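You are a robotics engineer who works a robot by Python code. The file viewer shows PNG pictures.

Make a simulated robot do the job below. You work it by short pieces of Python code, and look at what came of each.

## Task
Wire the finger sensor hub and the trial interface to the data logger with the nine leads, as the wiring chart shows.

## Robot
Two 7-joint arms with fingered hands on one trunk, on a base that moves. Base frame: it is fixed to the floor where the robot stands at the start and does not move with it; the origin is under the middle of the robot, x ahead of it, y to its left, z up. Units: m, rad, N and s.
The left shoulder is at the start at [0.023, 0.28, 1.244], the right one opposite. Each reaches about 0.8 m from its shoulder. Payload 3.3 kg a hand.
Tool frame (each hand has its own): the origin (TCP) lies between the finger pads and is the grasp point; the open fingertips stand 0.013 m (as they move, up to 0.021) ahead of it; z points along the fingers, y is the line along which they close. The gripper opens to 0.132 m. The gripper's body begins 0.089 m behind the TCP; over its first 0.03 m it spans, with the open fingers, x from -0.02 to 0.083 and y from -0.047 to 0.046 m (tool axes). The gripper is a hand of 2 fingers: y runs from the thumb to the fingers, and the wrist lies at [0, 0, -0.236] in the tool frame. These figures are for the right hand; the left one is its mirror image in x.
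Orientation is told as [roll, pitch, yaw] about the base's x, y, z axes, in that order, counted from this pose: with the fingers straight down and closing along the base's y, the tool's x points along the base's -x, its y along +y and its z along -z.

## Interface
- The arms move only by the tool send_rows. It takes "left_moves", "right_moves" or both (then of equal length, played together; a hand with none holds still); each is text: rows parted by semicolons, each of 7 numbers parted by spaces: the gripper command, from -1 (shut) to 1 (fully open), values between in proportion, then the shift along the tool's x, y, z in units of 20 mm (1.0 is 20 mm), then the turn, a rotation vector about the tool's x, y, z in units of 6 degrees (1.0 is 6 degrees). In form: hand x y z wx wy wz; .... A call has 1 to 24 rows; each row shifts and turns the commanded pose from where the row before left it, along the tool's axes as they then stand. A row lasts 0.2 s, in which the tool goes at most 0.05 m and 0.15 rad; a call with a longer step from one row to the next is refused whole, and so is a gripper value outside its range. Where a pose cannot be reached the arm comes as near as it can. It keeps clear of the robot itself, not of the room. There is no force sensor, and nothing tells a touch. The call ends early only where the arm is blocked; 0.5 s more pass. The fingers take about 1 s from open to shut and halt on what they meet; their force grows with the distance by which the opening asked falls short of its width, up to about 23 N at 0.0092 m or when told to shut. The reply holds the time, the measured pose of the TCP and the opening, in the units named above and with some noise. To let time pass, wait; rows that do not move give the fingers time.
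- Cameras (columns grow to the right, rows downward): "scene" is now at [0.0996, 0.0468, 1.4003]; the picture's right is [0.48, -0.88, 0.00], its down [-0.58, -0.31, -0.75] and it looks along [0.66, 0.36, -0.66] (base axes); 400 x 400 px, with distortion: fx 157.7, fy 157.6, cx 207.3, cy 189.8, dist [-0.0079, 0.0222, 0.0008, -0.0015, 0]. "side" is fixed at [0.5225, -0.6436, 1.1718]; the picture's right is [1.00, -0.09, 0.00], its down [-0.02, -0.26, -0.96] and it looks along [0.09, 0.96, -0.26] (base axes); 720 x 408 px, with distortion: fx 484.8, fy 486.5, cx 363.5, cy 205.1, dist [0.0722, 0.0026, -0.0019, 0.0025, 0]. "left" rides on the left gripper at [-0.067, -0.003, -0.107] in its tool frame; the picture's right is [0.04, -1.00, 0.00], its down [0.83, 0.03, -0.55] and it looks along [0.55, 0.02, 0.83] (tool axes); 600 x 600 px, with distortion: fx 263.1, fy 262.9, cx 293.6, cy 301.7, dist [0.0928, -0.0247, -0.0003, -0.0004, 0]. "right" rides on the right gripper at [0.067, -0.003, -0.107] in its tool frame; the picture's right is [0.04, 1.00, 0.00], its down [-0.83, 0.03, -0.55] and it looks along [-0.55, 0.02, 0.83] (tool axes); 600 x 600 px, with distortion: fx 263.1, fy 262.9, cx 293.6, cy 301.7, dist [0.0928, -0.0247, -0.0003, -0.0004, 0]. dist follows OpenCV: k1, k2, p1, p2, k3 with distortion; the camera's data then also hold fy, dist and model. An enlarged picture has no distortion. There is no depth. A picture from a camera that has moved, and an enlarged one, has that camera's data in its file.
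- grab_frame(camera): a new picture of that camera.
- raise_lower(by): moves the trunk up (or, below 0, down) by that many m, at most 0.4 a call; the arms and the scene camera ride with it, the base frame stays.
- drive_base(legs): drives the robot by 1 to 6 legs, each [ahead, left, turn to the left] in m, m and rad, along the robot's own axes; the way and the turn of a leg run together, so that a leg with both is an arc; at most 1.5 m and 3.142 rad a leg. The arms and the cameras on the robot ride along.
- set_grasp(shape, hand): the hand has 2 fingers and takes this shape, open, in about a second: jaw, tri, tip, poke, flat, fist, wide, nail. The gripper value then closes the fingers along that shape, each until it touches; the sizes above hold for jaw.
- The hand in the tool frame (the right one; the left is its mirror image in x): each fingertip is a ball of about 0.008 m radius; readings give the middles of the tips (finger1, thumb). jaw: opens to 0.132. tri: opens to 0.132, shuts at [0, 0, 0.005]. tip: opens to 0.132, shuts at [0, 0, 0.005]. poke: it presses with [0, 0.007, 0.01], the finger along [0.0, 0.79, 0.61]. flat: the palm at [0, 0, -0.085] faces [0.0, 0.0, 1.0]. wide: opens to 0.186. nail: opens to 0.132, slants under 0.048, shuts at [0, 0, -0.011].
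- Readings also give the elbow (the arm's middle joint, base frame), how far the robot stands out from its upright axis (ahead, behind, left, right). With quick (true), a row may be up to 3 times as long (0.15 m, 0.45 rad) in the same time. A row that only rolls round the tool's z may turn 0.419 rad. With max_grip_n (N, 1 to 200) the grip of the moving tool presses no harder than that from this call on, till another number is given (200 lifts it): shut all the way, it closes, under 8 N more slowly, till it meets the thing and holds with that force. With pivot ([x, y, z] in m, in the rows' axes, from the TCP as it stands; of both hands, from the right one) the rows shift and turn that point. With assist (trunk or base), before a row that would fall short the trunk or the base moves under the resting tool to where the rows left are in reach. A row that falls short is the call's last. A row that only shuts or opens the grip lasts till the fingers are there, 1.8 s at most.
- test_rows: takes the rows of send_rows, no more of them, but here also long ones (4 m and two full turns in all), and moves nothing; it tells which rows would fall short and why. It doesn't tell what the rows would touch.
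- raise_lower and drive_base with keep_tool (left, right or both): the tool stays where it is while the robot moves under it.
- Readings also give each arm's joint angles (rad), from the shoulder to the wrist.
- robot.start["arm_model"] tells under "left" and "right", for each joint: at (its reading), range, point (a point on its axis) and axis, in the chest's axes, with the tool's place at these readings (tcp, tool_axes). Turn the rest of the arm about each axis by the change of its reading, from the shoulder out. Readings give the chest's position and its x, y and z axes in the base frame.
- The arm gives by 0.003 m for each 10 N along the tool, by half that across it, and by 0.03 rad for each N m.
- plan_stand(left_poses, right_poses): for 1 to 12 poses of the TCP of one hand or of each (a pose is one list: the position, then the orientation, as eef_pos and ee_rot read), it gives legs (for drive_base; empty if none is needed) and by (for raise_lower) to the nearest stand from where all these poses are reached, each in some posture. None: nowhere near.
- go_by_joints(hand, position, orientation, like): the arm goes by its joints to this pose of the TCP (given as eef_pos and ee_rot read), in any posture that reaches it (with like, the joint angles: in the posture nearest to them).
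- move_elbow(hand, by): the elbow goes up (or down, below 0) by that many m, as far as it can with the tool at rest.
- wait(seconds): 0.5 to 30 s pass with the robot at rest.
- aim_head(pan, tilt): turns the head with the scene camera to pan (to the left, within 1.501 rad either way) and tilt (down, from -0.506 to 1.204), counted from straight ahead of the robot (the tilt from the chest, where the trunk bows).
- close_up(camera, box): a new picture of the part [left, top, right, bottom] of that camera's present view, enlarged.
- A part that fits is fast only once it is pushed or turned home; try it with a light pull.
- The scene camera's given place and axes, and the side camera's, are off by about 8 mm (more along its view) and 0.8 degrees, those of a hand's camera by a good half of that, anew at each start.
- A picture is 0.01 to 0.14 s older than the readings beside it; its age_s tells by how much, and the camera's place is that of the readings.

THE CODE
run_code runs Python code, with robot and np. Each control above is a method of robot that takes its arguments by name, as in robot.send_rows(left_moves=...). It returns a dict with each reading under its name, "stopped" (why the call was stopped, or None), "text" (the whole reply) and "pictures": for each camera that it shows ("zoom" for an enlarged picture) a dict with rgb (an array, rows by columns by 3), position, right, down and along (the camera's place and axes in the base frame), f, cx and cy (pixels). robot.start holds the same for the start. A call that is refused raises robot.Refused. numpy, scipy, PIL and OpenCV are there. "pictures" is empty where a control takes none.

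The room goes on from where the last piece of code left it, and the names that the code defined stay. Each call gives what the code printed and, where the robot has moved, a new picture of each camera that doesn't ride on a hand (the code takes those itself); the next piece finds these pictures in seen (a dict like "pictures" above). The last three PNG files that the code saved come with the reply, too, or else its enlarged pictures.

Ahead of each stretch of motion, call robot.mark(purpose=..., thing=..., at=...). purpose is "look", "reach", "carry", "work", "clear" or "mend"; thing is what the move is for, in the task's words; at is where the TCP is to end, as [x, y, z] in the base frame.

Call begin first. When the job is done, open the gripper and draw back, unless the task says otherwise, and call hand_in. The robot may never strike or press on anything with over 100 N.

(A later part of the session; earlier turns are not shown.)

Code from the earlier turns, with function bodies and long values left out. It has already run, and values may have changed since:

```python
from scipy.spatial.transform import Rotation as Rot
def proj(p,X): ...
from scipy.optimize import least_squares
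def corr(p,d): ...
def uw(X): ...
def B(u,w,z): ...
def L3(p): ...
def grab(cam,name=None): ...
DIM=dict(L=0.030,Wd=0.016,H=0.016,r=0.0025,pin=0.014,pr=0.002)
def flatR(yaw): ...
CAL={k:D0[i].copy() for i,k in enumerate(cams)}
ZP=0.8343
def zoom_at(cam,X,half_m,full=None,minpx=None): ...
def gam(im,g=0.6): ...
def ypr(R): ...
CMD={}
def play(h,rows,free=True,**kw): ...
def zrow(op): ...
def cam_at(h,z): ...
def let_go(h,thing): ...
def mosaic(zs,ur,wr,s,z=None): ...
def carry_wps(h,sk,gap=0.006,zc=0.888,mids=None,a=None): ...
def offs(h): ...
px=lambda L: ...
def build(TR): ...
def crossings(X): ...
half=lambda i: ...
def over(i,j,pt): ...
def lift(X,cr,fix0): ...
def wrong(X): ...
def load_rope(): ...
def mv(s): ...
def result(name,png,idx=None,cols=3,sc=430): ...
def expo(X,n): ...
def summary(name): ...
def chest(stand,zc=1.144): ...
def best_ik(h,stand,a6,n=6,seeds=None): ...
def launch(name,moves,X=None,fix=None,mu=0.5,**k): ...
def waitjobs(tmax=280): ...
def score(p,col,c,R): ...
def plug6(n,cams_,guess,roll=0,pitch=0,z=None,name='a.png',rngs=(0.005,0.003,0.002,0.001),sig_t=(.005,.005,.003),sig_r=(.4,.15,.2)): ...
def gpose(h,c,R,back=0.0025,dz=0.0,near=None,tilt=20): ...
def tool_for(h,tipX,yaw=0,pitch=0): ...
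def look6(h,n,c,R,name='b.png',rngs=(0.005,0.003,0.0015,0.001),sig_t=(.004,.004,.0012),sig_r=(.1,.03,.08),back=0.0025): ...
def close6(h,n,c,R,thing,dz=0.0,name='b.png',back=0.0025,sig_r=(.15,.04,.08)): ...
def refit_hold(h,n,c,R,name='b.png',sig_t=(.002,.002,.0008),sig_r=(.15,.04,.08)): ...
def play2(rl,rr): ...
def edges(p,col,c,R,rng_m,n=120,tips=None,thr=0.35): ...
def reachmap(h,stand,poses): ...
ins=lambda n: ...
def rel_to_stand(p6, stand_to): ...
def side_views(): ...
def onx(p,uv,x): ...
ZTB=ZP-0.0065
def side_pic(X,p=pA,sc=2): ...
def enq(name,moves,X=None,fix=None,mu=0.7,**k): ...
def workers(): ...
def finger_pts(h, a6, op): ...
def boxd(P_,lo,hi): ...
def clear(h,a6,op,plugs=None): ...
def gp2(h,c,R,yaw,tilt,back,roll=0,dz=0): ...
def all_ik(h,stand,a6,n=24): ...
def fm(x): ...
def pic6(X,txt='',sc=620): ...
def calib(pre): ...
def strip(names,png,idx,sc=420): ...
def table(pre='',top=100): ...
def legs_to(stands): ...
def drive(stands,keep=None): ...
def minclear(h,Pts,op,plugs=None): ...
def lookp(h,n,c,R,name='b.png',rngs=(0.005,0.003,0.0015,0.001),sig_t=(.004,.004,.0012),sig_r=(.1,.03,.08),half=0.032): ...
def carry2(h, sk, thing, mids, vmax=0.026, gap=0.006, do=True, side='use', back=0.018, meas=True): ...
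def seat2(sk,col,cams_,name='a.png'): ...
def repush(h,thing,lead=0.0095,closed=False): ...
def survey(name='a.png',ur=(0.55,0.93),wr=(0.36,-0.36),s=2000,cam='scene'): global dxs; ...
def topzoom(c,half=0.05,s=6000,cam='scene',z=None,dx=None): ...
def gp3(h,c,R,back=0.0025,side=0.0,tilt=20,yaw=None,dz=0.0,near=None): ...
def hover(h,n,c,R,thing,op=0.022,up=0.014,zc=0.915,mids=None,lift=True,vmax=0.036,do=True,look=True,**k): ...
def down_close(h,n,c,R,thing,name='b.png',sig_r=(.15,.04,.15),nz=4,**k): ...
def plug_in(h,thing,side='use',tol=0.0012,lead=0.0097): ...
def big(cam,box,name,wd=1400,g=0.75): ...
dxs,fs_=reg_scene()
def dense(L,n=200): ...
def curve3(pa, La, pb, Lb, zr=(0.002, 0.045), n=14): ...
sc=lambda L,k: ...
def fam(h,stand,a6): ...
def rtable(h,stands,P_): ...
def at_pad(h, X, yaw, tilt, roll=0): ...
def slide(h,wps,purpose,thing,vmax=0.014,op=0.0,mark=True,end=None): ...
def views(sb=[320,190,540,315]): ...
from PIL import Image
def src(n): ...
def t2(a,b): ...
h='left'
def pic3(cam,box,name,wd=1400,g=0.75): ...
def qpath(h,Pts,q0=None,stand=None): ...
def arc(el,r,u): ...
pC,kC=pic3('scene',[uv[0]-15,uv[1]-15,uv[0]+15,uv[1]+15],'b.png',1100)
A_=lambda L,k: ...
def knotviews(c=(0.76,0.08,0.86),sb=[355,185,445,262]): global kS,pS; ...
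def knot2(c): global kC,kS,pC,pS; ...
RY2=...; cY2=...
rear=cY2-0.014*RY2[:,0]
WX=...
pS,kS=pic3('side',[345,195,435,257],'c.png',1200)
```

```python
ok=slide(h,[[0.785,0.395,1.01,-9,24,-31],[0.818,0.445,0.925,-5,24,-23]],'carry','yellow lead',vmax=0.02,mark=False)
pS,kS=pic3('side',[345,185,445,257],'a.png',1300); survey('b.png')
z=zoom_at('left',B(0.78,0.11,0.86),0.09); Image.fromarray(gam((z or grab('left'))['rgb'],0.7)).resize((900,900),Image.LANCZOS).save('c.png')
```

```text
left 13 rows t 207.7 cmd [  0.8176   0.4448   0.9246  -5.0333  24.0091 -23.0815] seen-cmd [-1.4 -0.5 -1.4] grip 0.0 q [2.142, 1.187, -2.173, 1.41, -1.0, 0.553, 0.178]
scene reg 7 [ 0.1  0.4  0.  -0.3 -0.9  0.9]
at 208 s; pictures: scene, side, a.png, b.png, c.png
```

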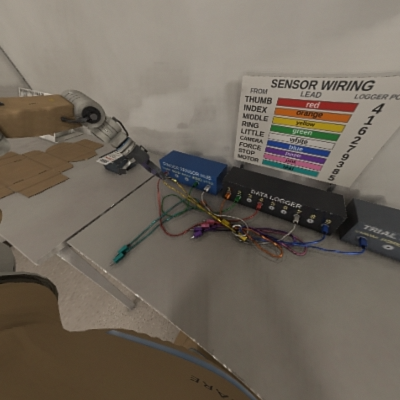

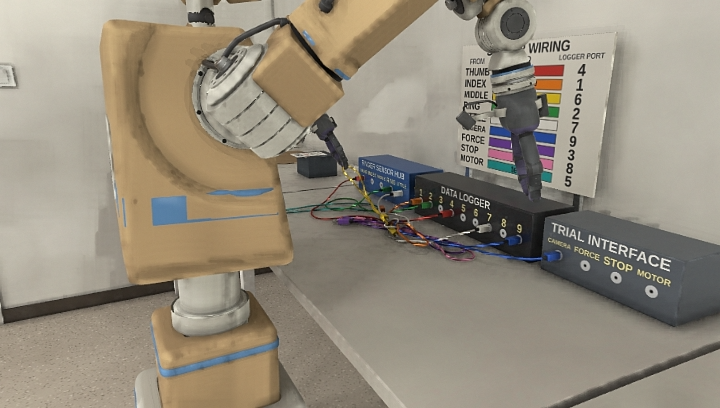

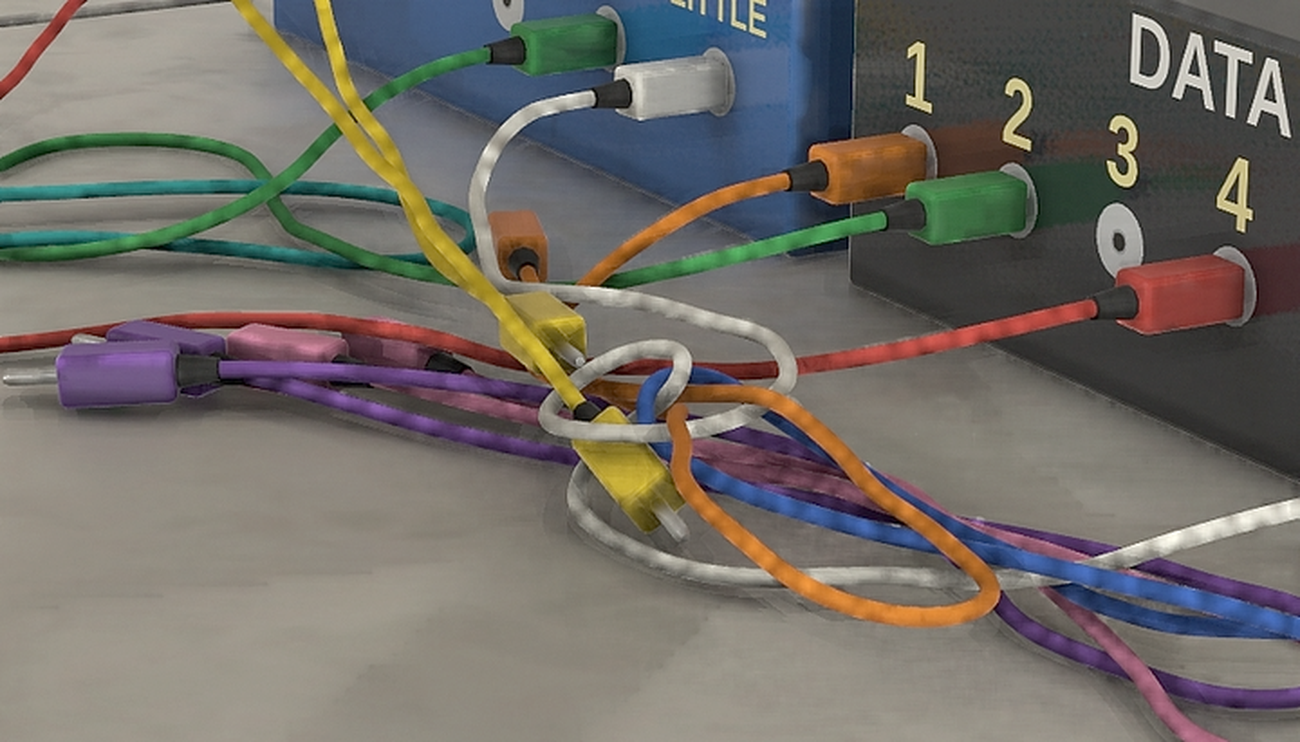

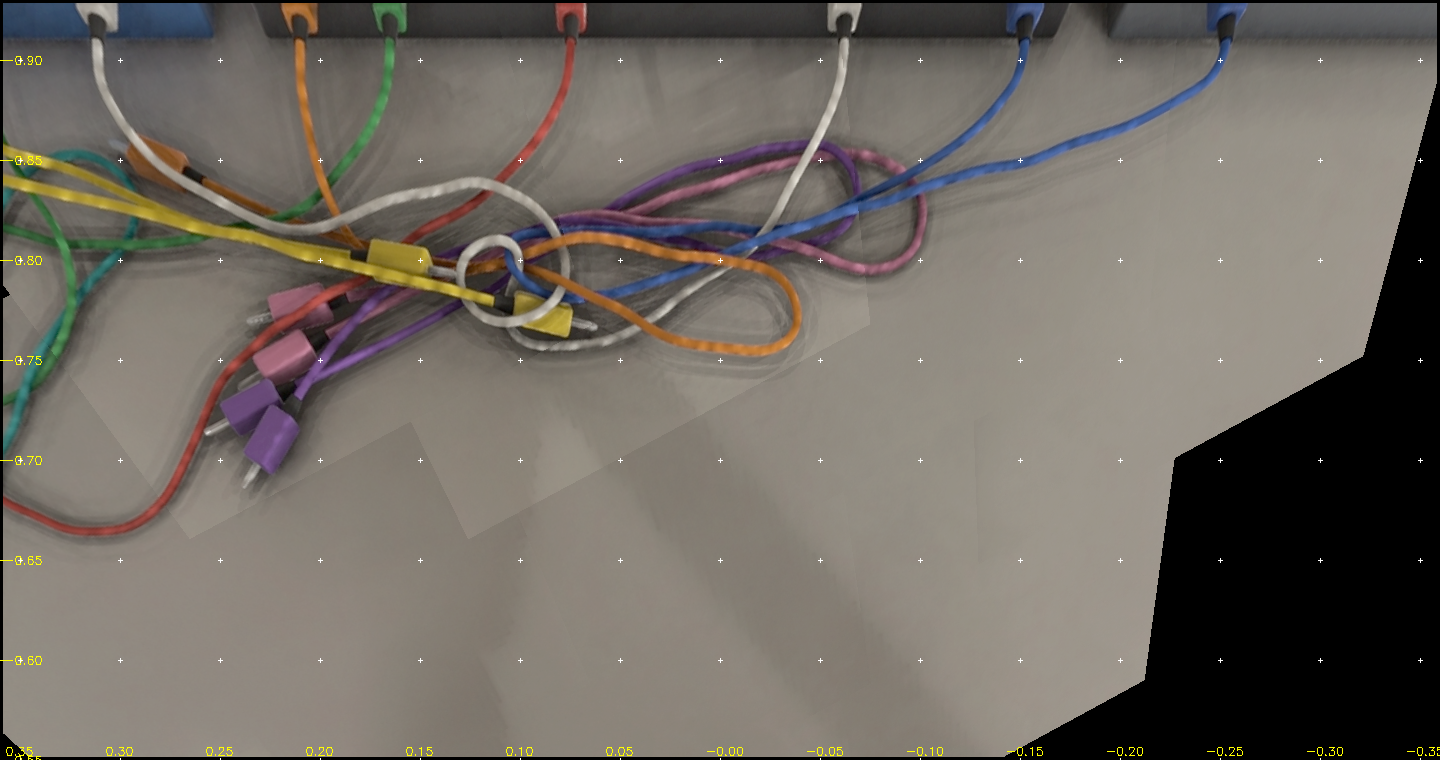

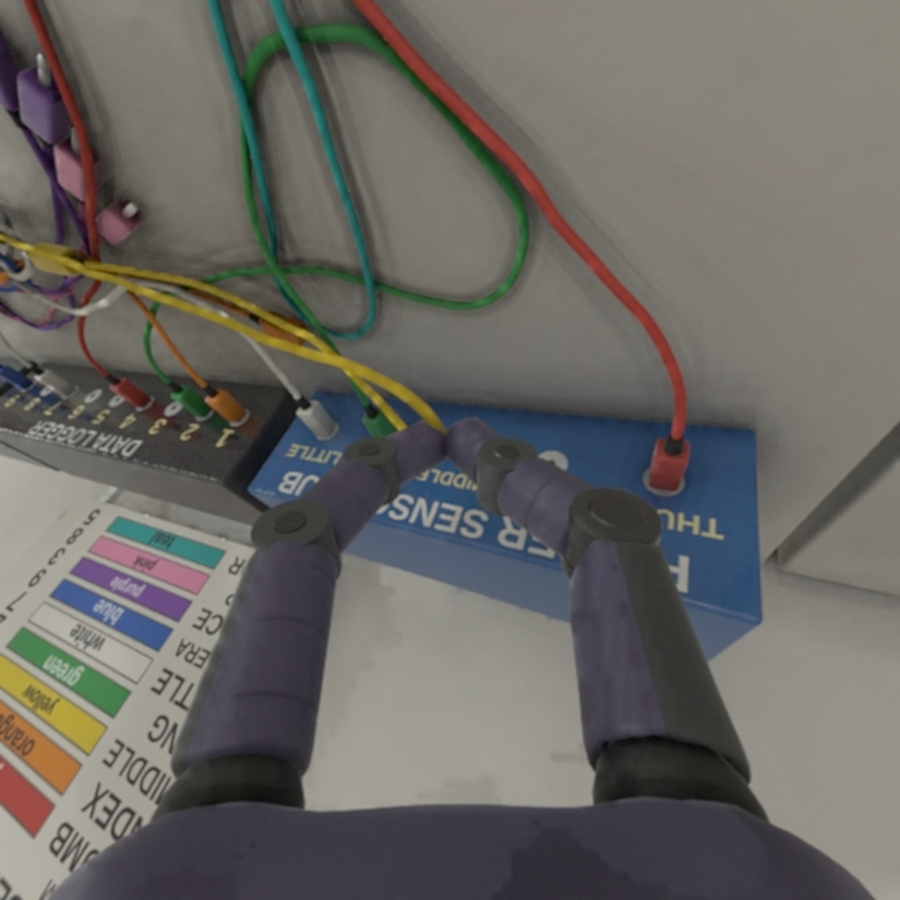

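```python
def knot2(c,hs=20,hc=13):
    global pS,kS,pC,kC
    p_=corr(grab('side'),CAL['s']); uv=proj(p_,B(*c))[0]
    pS,kS=pic3('side',[uv[0]-hs,uv[1]-hs*0.7,uv[0]+hs,uv[1]+hs*0.7],'a.png',1400)
    fs_=grab('scene'); p_=corr(corr(fs_,CAL['c']),dxs); uv=proj(p_,B(*c))[0]
    pC,kC=pic3('scene',[uv[0]-hc,uv[1]-hc,uv[0]+hc,uv[1]+hc],'b.png',1200)
knot2((0.78,0.115,0.845),26,21)
cY2,RY2=plug6('Y2',[('side',None),('scene',dxs)],(0.768,0.087,-102),pitch=-20,roll=40,z=ZTB+0.014,name='c.png',sig_r=(.6,.2,.2))
cY1,RY1=plug6('Y1',[('side',None),('scene',dxs)],(0.787,0.155,-100),pitch=-5,roll=20,z=ZTB+0.022,name=None,sig_r=(.6,.2,.2))
```

```text
Y2 [0.767  0.0882 0.8389] dz 7.3 ypr [-94.1 -15.9  40.1] [108, 115]
Y1 [0.7838 0.1554 0.8496] dz 18.0 ypr [-101.2    2.1    1.6] [119, 129]
at 208 s; pictures: a.png, b.png, c.png
```

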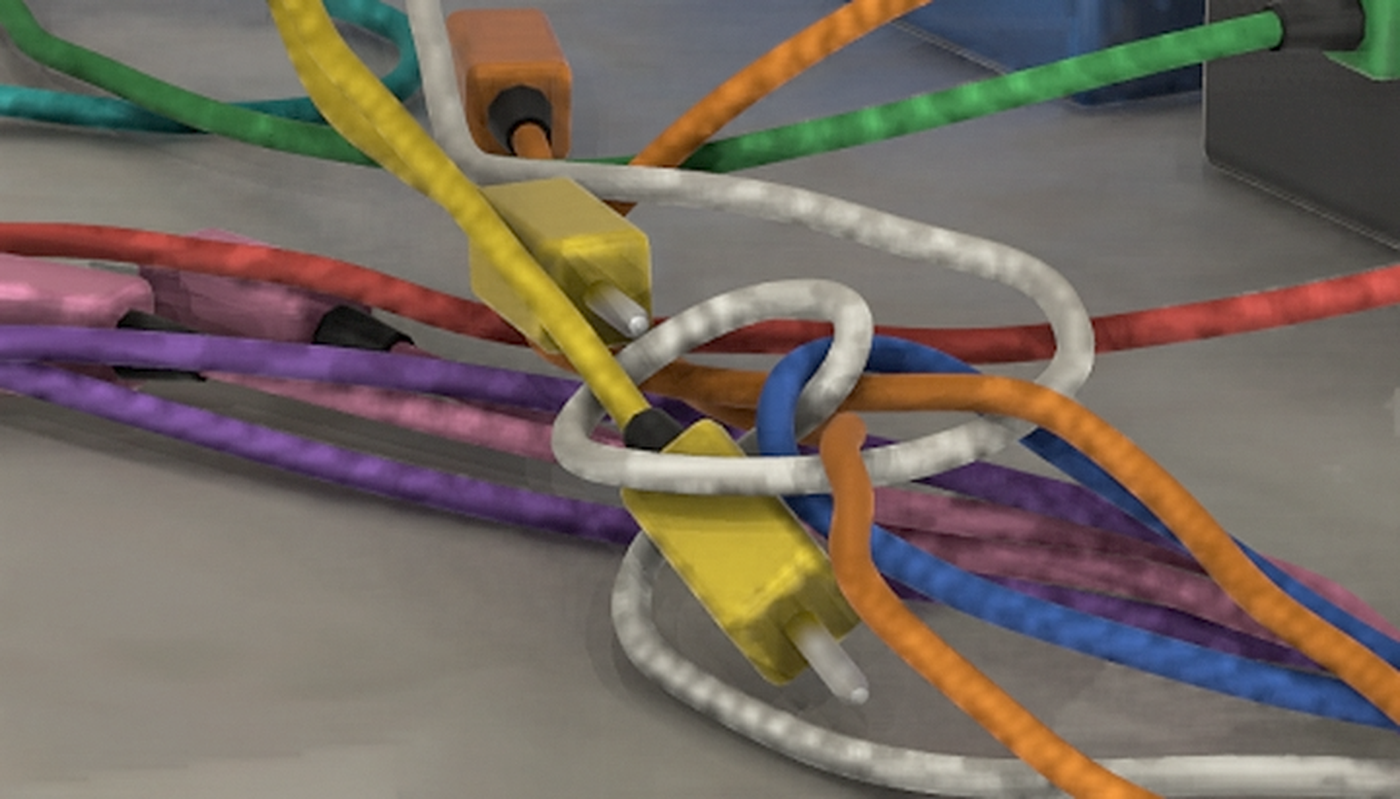

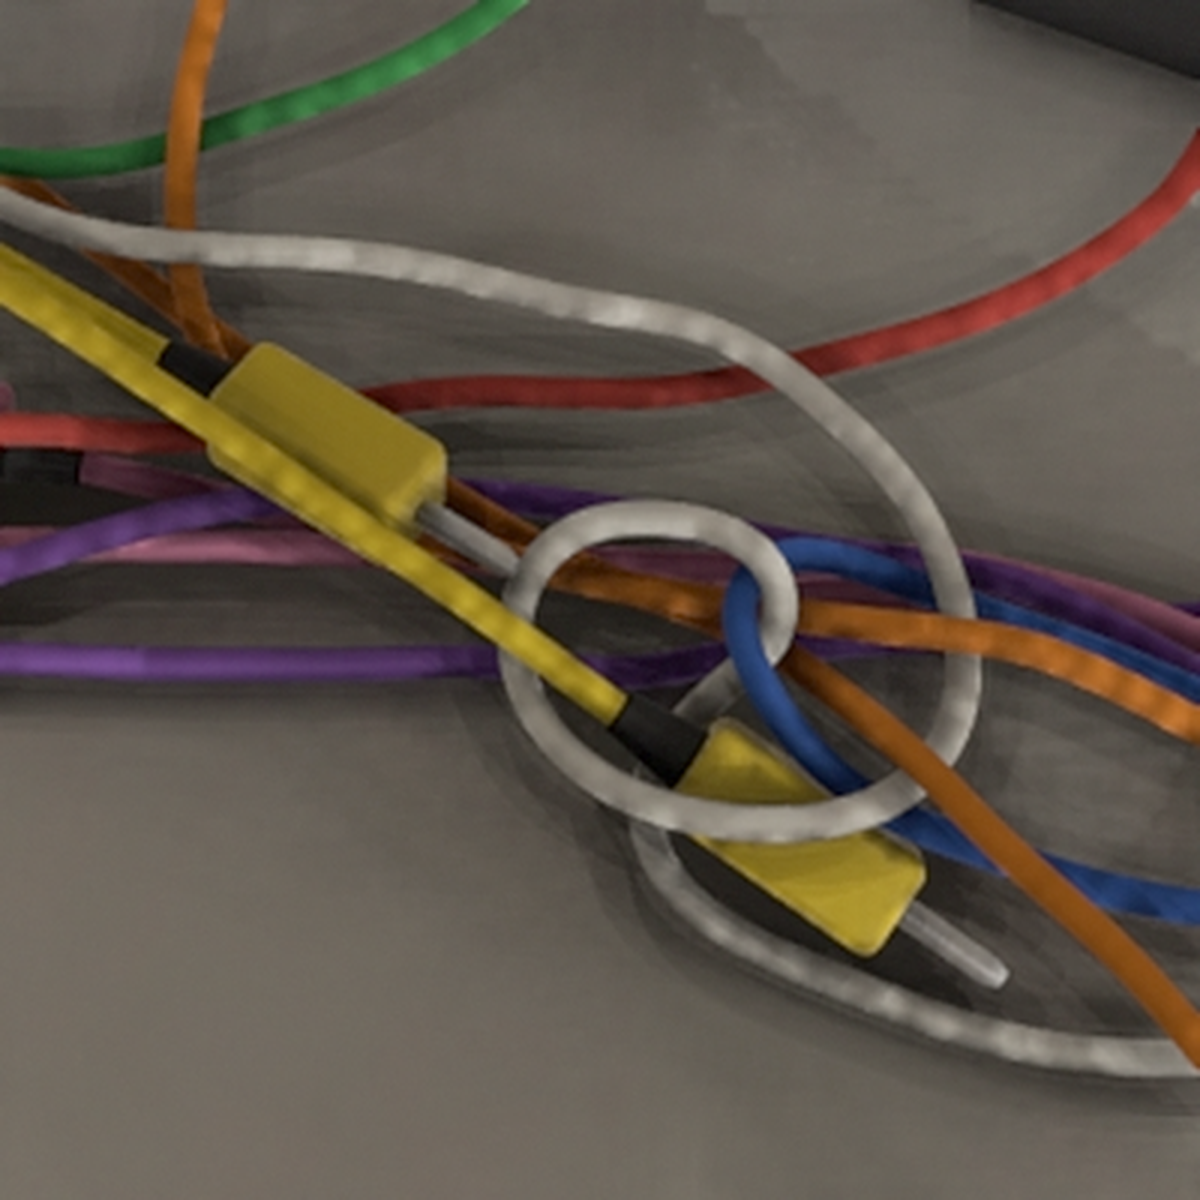

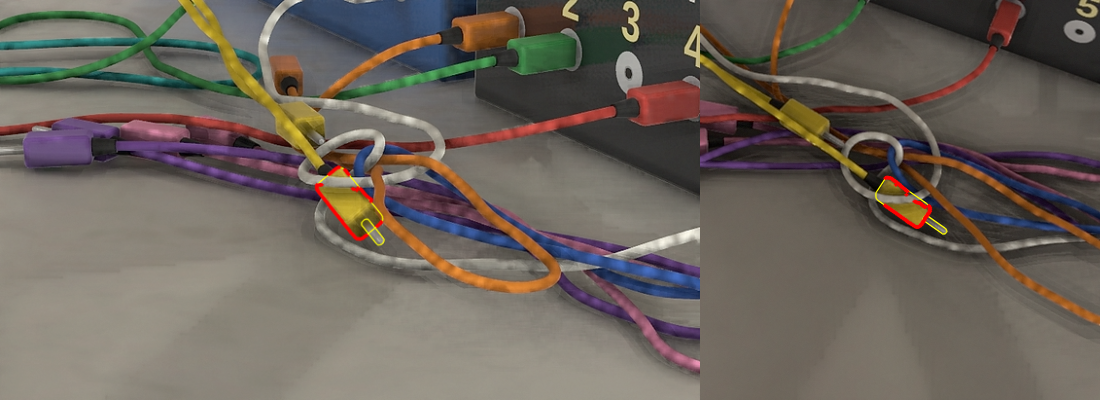

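```python
knot2((0.84,0.27,0.845),22,17)
cO,RO=plug6('O2',[('side',None),('scene',dxs)],(0.848,0.280,68),name=None)
z=zoom_at('left',B(0.84,0.27,0.84),0.06); pL=cam_at('left',z); kL=z['rgb'].shape[1]/1000; Image.fromarray(gam(z['rgb'],0.7)).resize((1000,1000),Image.LANCZOS).save('c.png')
```

```text
O2 [0.8477 0.2799 0.8308] dz -0.7 ypr [66.7 -0.6  0.9] [144, 117]
at 208 s; pictures: a.png, b.png, c.png
```

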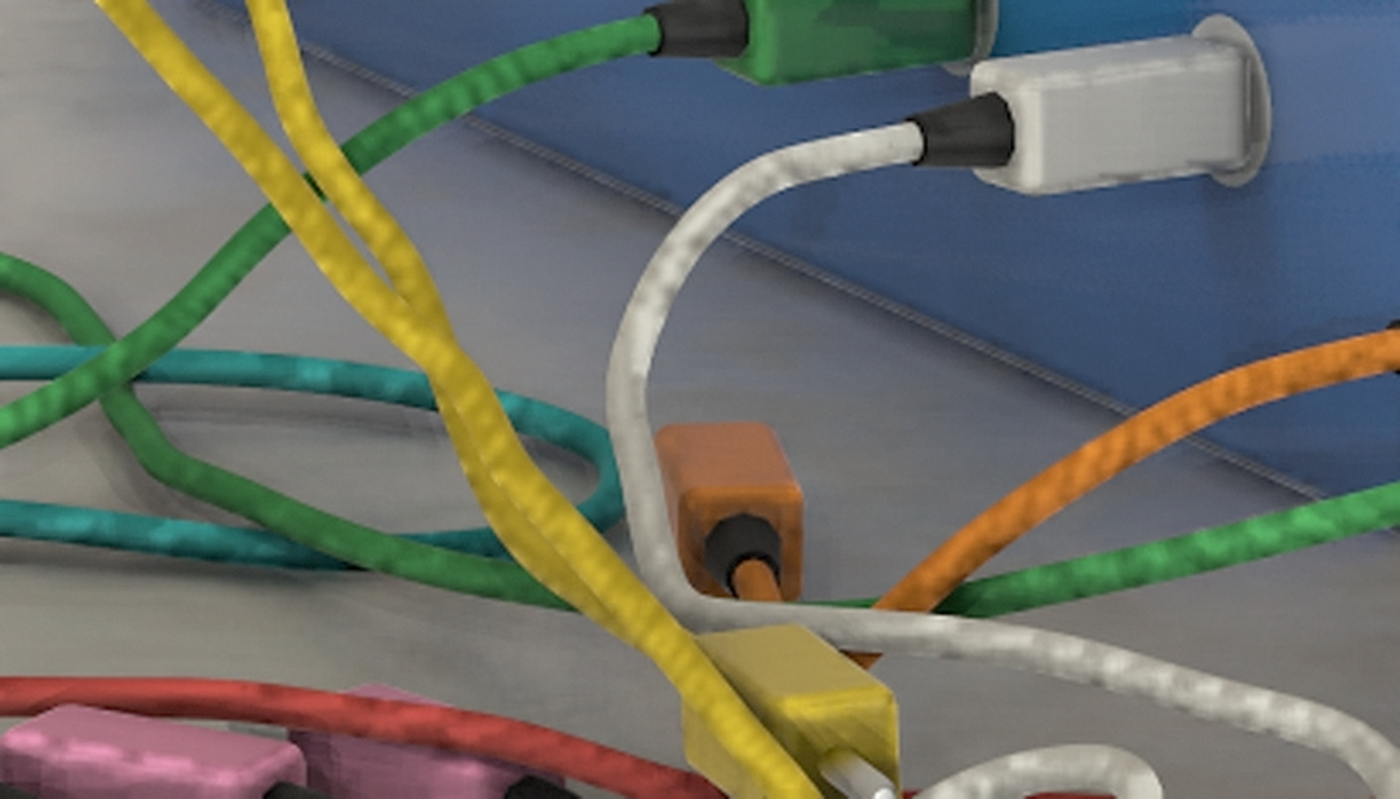

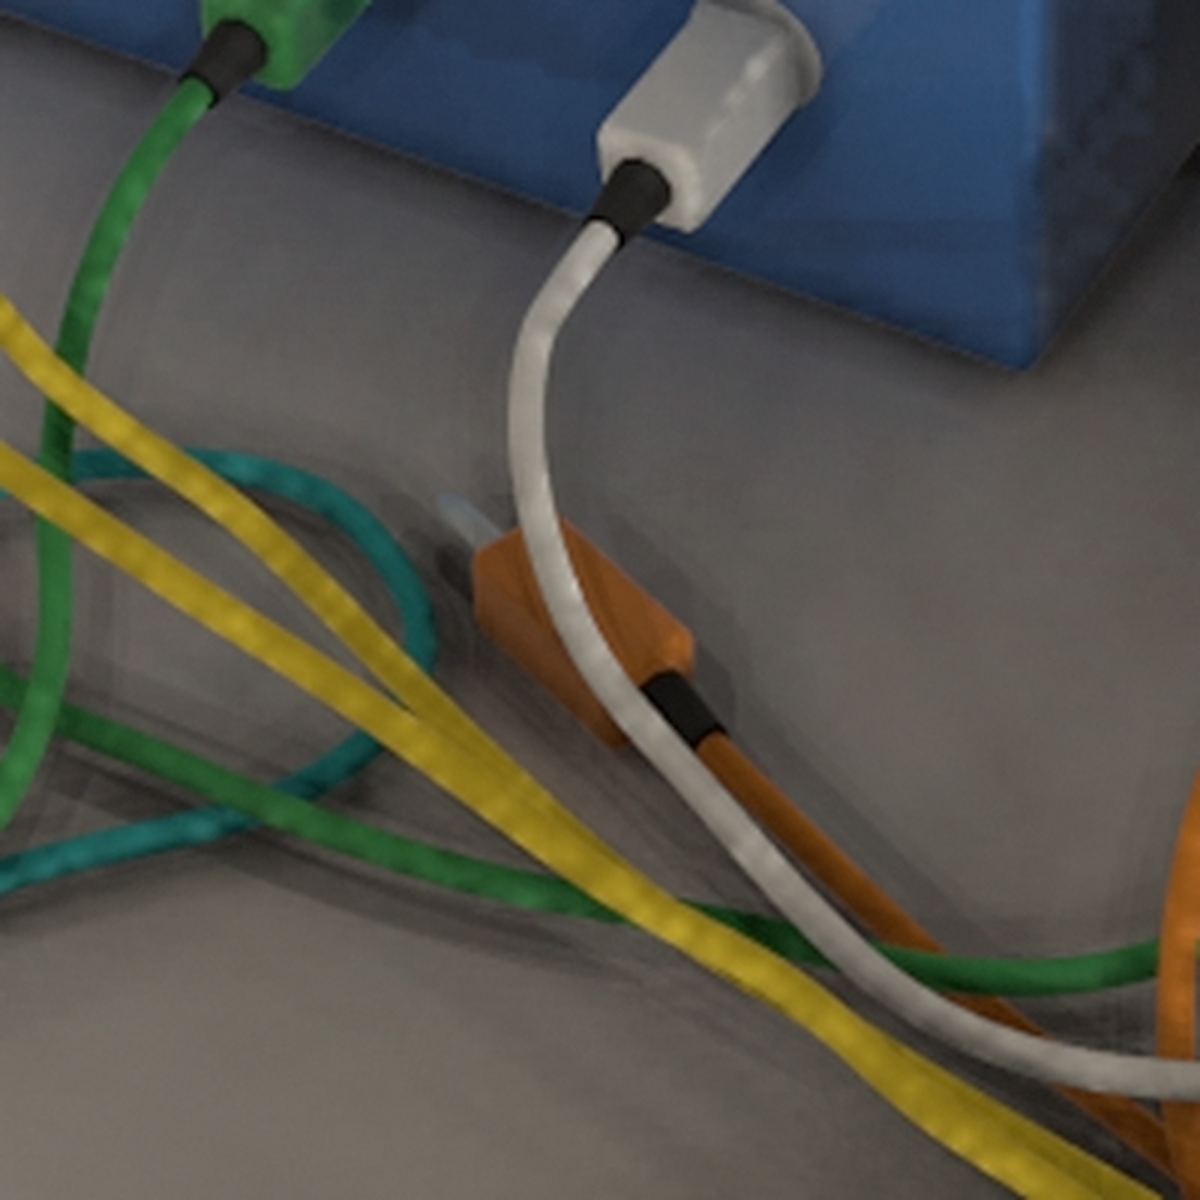

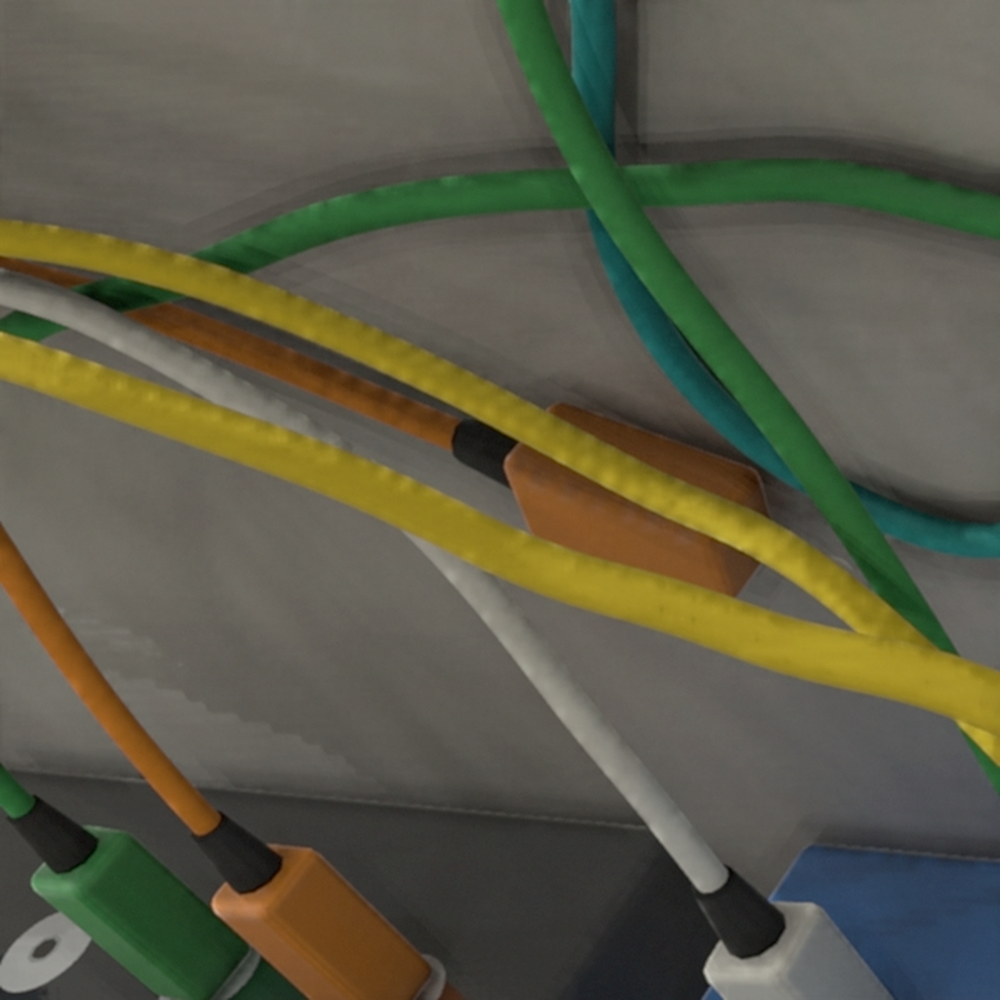

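```python
Ws=[(918,138),(850,148),(770,175),(690,240),(640,320),(626,400),(635,480),(655,560),(690,603),(770,615),(900,627),(1050,655)]
Wc=[(605,235),(570,280),(540,330),(527,410),(535,500),(565,600),(620,695),(700,790),(790,890),(900,990),(1030,1060),(1190,1082)]
W3=curve3(pC,A_(Wc,kC),pS,A_(Ws,kS),zr=(0.002,0.05),n=16); print((W3*[1000,1000,1000,1]).round(1))
Rf=flatR(np.radians(66.7))
print('in plug frame (along, left, up)'); print(np.array([Rf.T@(B(x[0],x[1],ZTB+x[2])-cO) for x in W3]).round(4)*1000)
```

```text
[[875.6 290.9  39.5   0.5]
 [863.9 290.8  38.9   0.4]
 [853.4 288.4  36.8   0.5]
 [844.5 283.4  33.8   0.5]
 [837.1 277.4  30.5   0.3]
 [830.9 270.4  27.2   0.6]
 [826.2 262.6  24.2   0.4]
 [821.6 253.8  22.7   0.3]
 [830.9 252.5   4.4   0.4]
 [822.1 240.8   9.2   0.2]
 [809.  226.9  20.3   0.3]
 [805.5 217.7  20.3   0.2]
 [803.5 208.8  20.    0.1]
 [788.2 193.1  39.8   0.4]
 [801.6 190.3  23.9   0.2]
 [804.3 182.4  25.1   0.5]]
in plug frame (along, left, up)
[[  21.2  -21.4   33.7]
 [  16.4  -10.6   33.1]
 [  10.1   -1.9   31. ]
 [   1.9    4.3   28. ]
 [  -6.5    8.7   24.7]
 [ -15.3   11.6   21.4]
 [ -24.4   12.9   18.4]
 [ -34.3   13.6   16.9]
 [ -31.8    4.5   -1.4]
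 [ -46.1    8.     3.4]
 [ -64.    14.5   14.5]
 [ -73.8   14.1   14.5]
 [ -82.8   12.4   14.2]
 [-103.2   20.2   34. ]
 [-100.5    6.9   18.1]
 [-106.8    1.2   19.3]]
at 208 s; pictures: none, as the robot has not moved
```

```python
ok=slide(h,[[0.803,0.445,0.882,-4,24,-19],[0.782,0.440,0.846,-3,22,-14]],'carry','yellow lead',vmax=0.02)
robot.mark(purpose='clear',thing='yellow lead',at=L3(CMD[h][0])); play(h,[zrow(0.016)]*2)
pS,kS=pic3('side',[335,185,445,257],'a.png',1400); survey('b.png',wr=(0.56,-0.16)); Image.fromarray(gam(grab(h)['rgb'],0.7)).save('c.png')
```

```text
left 6 rows t 209.5 cmd [  0.7816   0.4398   0.8461  -2.9995  21.9689 -13.9797] seen-cmd [-1.3 -0.7  0.3] grip 0.0 q [2.011, 1.304, -2.164, 1.73, -0.906, 0.164, 0.349]
left 2 rows t 210.6 cmd [  0.7814   0.4396   0.8462  -3.0236  21.9447 -13.9625] seen-cmd [-0.7 -0.7  0.4] grip 0.0169 q [2.011, 1.304, -2.164, 1.728, -0.906, 0.164, 0.349]
scene reg 7 [ 0.   0.4  0.  -0.3 -0.8  1.1]
at 211 s; pictures: scene, side, a.png, b.png, c.png
```

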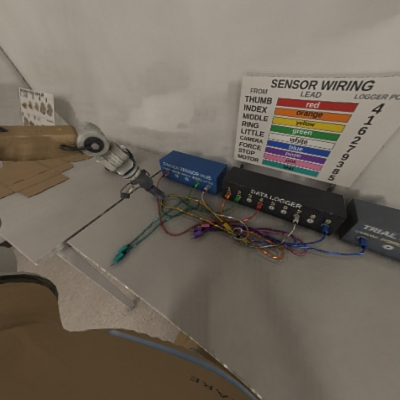

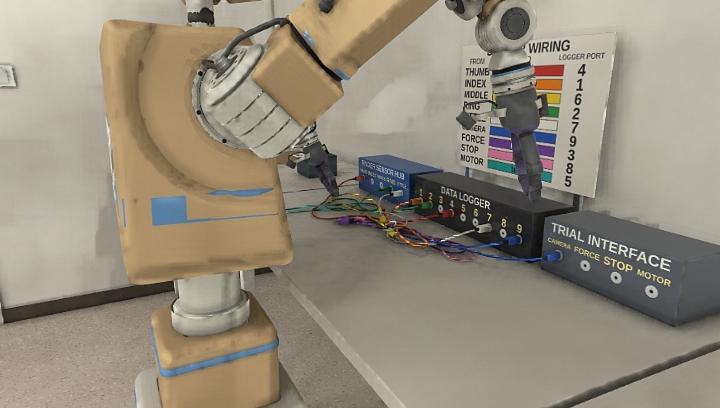

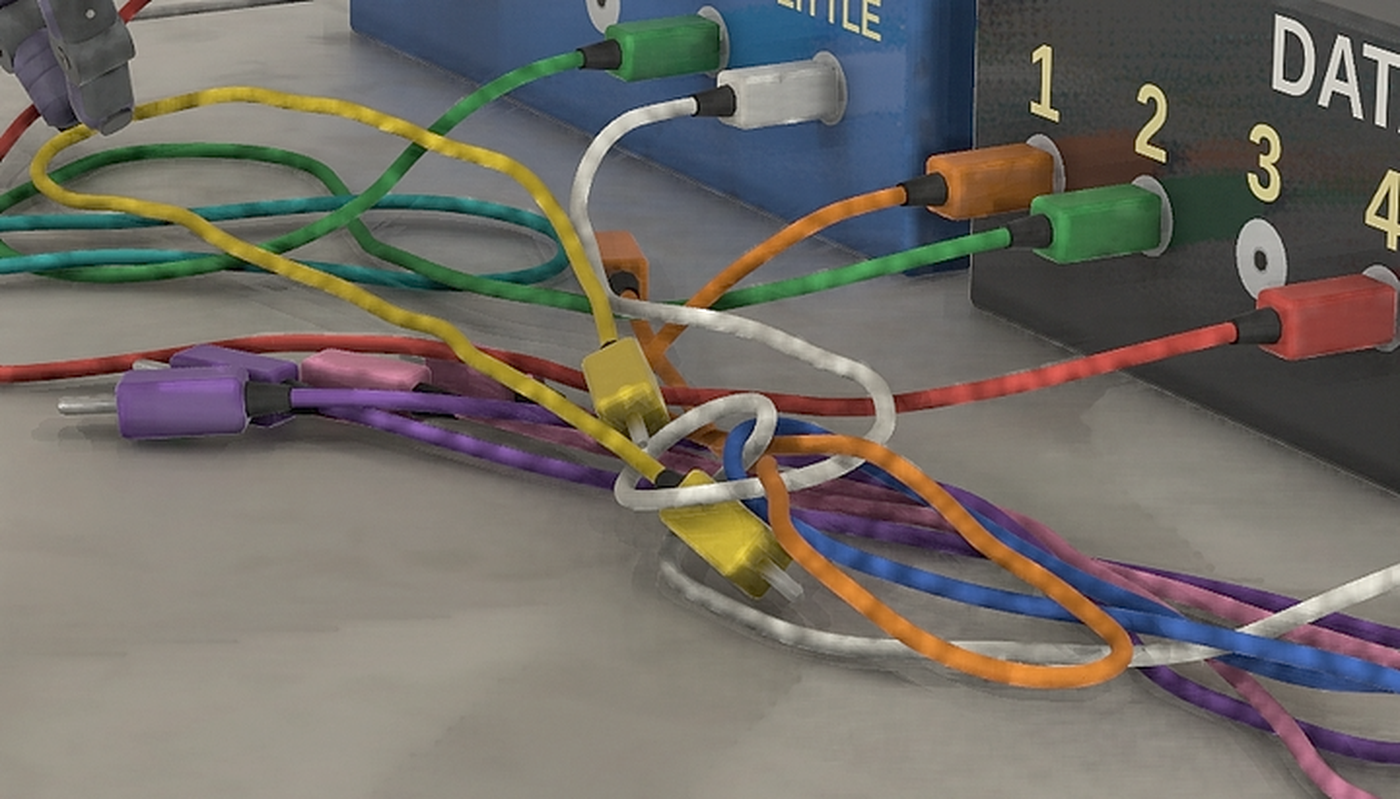

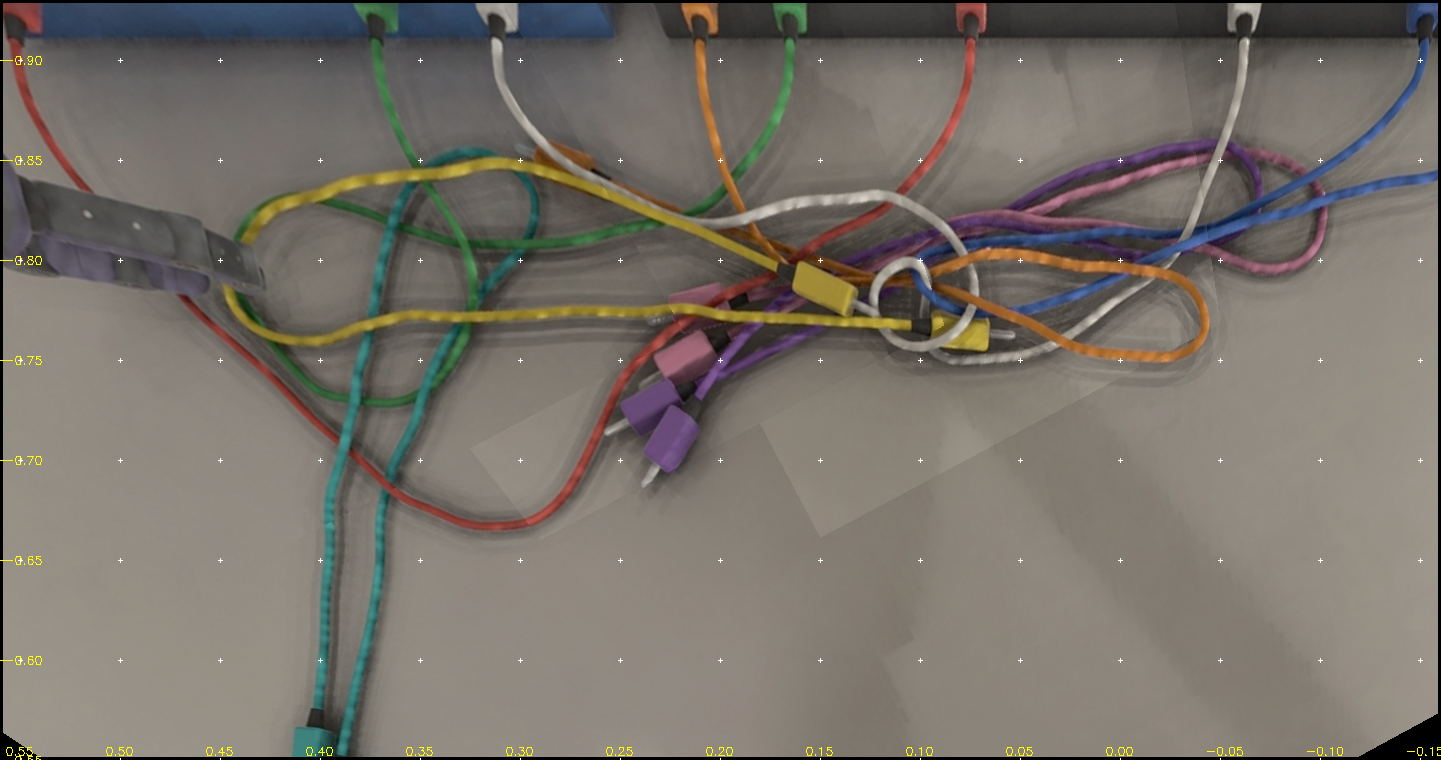

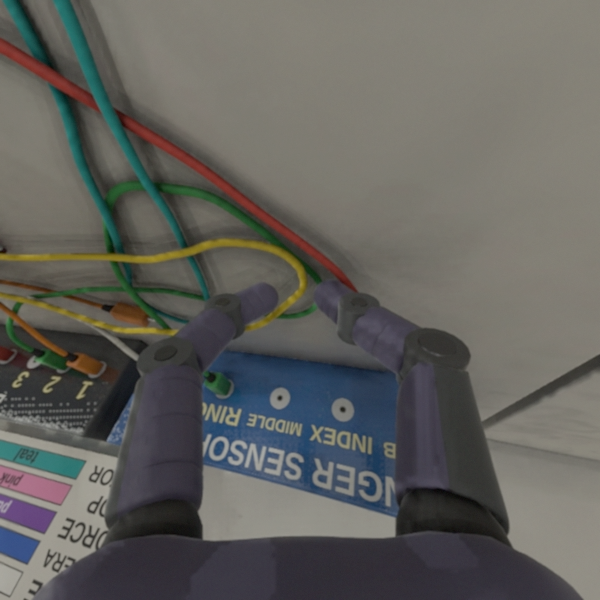

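```python
knot2((0.78,0.135,0.842),24,17)
cY1,RY1=plug6('Y1',[('side',None),('scene',dxs)],(0.779,0.146,-113),pitch=-12,roll=0,z=ZTB+0.017,name='c.png',sig_r=(.6,.2,.2))
cY2,RY2=plug6('Y2',[('side',None),('scene',dxs)],(0.762,0.078,-88),pitch=-16,roll=42,z=ZTB+0.012,name=None,sig_r=(.6,.2,.2))
```

```text
Y1 [0.7736 0.1441 0.8462] dz 14.6 ypr [-117.8  -16.1  -36.5] [95, 99]
Y2 [0.7604 0.0798 0.8365] dz 4.9 ypr [-88.5 -11.4  48.7] [109, 111]
at 211 s; pictures: a.png, b.png, c.png
```

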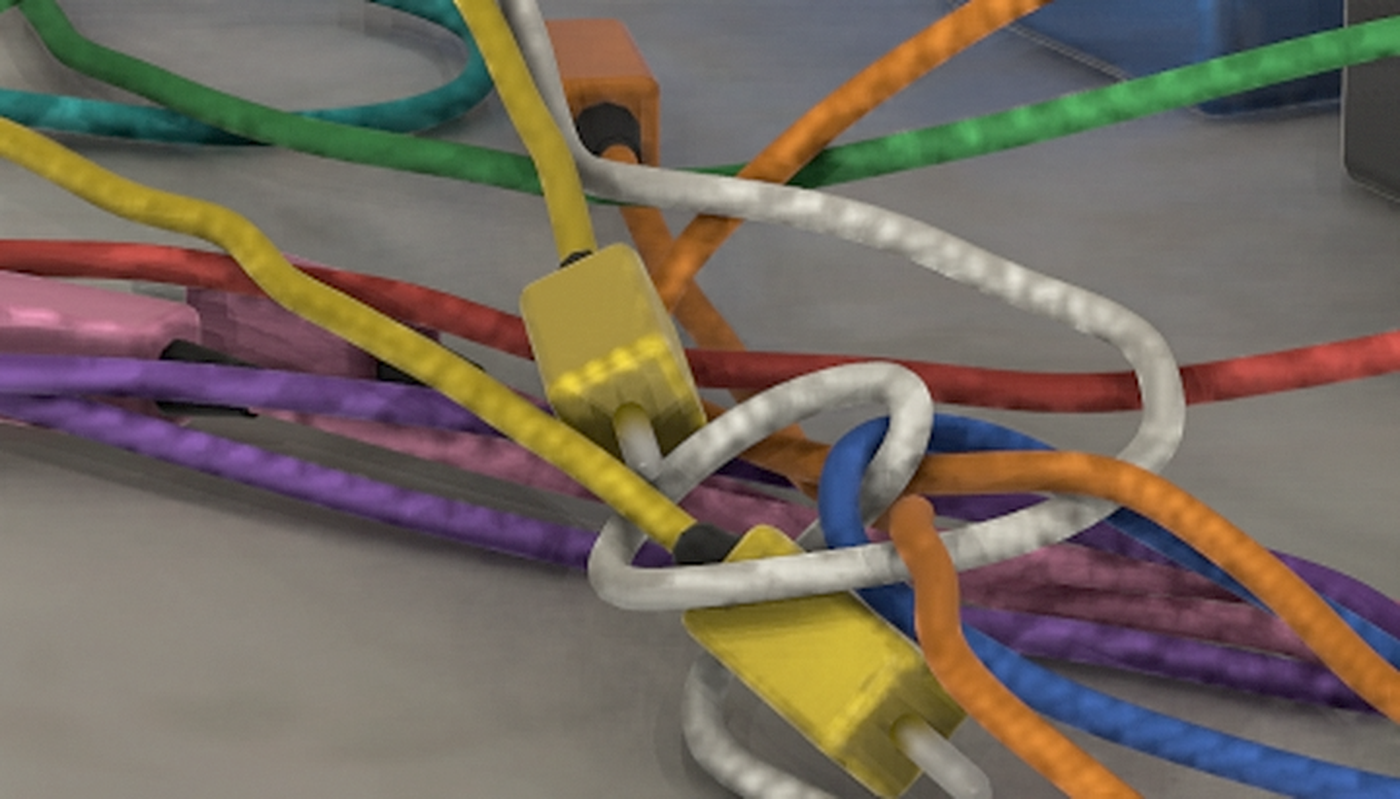

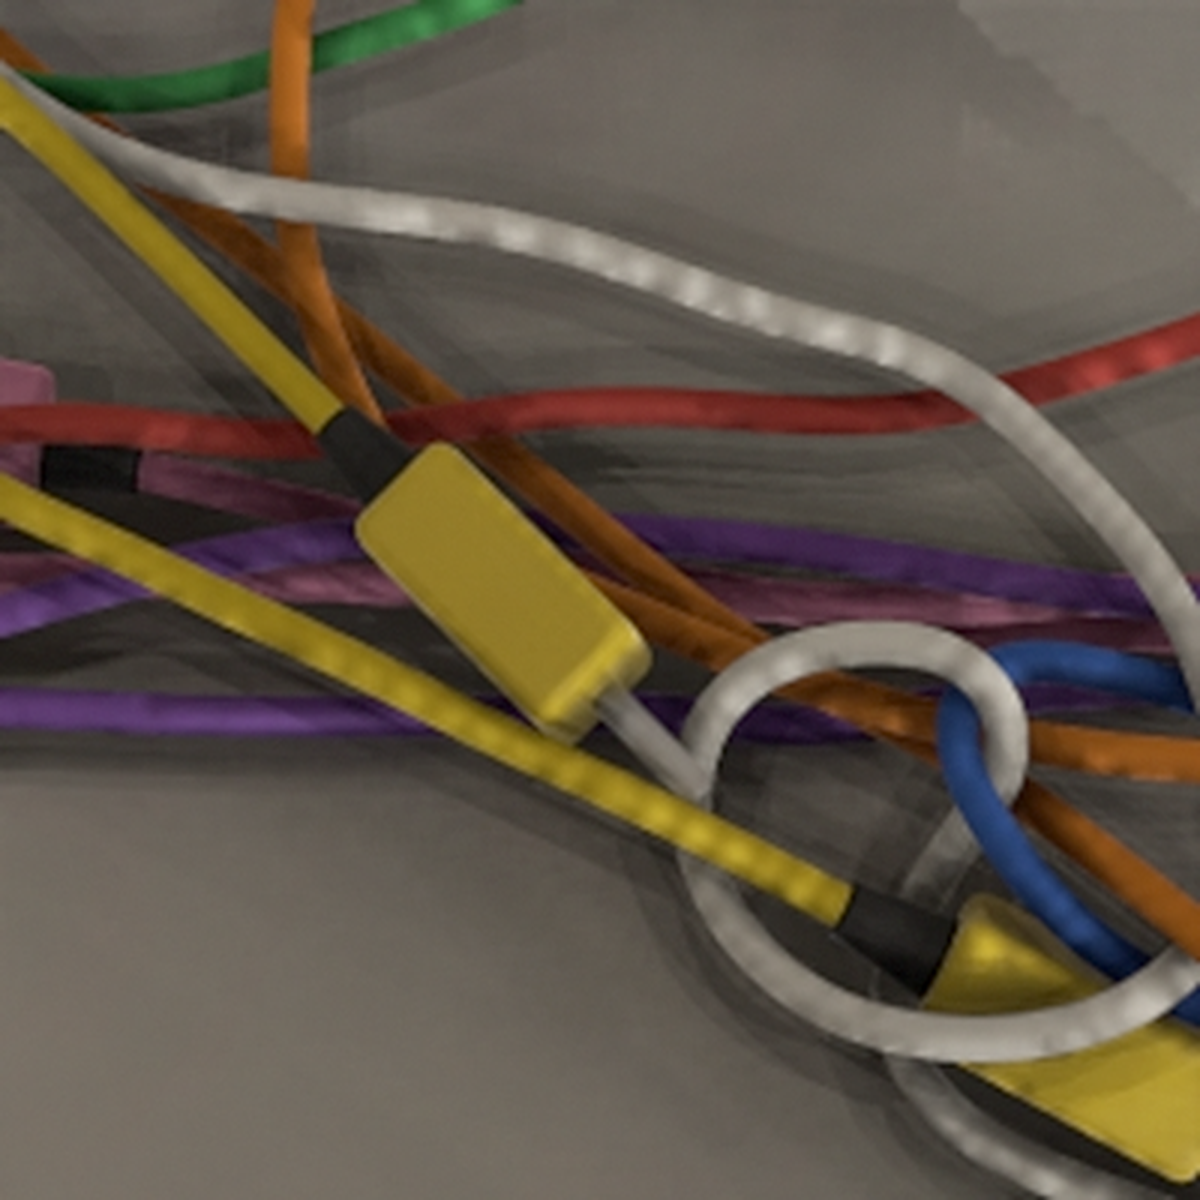

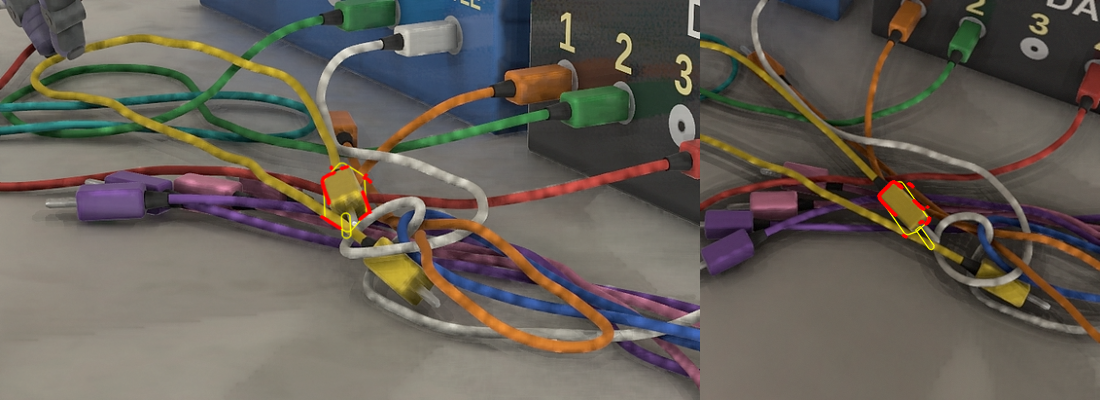

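```python
print(DIM)
def corner_fit(obs,c,R):
    # obs: (picture,k,[(model point mm,pixel)])
    def f(x):
        R_=Rot.from_rotvec(x[3:]).as_matrix()@R; c_=c+x[:3]
        return np.concatenate([(proj(p,np.array([c_+R_@np.array(m)/1000 for m,_ in L]))-np.array([uv for _,uv in L])*k).ravel()/p['f']*np.linalg.norm(c-p['position'])*1000 for p,k,L in obs])
    s=least_squares(f,np.zeros(6),x_scale=[.001]*3+[.05]*3); c=c+s.x[:3]; R=Rot.from_rotvec(s.x[3:]).as_matrix()@R
    print(uw(c).round(4),'dz',round((c[2]-ZP)*1000,1),'ypr',ypr(R).round(1),'rms mm',np.sqrt(np.mean(s.fun**2)).round(2)); return c,R
a_,b_=13.5,6.1
cY1,RY1=corner_fit([(pS,kS,[((-a_,-b_,b_),(524,292)),((-a_,b_,b_),(628,247)),((a_,b_,b_),(668,344)),((a_,-b_,b_),(557,390)),((a_,b_,-b_),(702,428)),((14,0,0),(630,415)),((26.5,0,0),(648,468))]),
 (pC,kC,[((-a_,-b_,b_),(358,520)),((-a_,b_,b_),(440,445)),((a_,b_,b_),(638,640)),((a_,-b_,b_),(540,715)),((14,0,0),(605,700)),((26.5,0,0),(700,790))])],cY1,flatR(np.radians(-115)))
Rf=flatR(np.radians(ypr(RY1)[0]))
def inplug(C,c,Rf): return np.c_[np.array([Rf.T@(B(x[0],x[1],ZTB+x[2])-c) for x in C])*1000,C[:,3]].round(1)
for nm,Ls,Lc in [('Y2 strand',[(230,220),(290,290),(400,345),(500,410),(600,475),(680,535)],[(0,495),(200,595),(400,695),(600,785),(840,905)]),
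 ('white',[(600,175),(750,195),(900,235),(1050,295),(1150,350),(1165,420)],[(200,185),(400,218),(600,265),(800,325),(950,370),(1100,490),(1190,620)]),
 ('red',[(300,280),(420,305),(520,335),(700,365),(900,380),(1100,395)],[(100,425),(300,437),(500,415),(700,408),(900,412),(1100,360)])]:
    C=curve3(pC,A_(Lc,kC),pS,A_(Ls,kS),zr=(0.002,0.04),n=9); print(nm); print(inplug(C,cY1,Rf))
```

```text
{'L': 0.028, 'Wd': 0.013, 'H': 0.013, 'r': 0.0024, 'pin': 0.0135, 'pr': 0.00165}
[0.774  0.1432 0.8458] dz 14.3 ypr [-113.3   -4.    24.3] rms mm 0.57
Y2 strand
[[-41.9 -28.9  -3.8   0.3]
 [-30.2 -25.2  -2.9   0.4]
 [-18.5 -21.9  -1.7   0.5]
 [ -7.  -18.7  -0.5   0.2]
 [  3.2 -14.5  -1.1   0.3]
 [ 12.9  -9.6  -2.3   0.3]
 [ 22.6  -5.   -3.2   0.3]
 [ 32.2  -0.5  -4.4   0.3]
 [ 42.7   2.2  -3.5   3.9]]
white
[[-54.8   8.5   3.4   0.4]
 [-42.5  16.4   5.5   0.3]
 [-30.4  24.3   6.7   0.4]
 [-18.5  31.6   7.    0.4]
 [ -6.4  38.4   7.    0.2]
 [ -1.5  55.1  -7.4   0.4]
 [ 17.3  51.    5.5   1.7]
 [ 35.   44.3  13.9   0.1]
 [ 50.4  36.8  19.    9.7]]
red
[[-43.8 -14.1  -6.8   0.4]
 [-34.7  -5.2  -7.1   0.5]
 [-27.7   5.6  -7.7   0.4]
 [-20.8  16.4  -7.1   0.2]
 [-12.9  26.2  -5.6   0.5]
 [ -4.1  34.9  -3.8   0.3]
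 [  5.   43.3  -2.    0.3]
 [ 14.4  50.3   3.4  27.3]
 [ 22.1  57.5  12.1  83.4]]
at 211 s; pictures: none, as the robot has not moved
```

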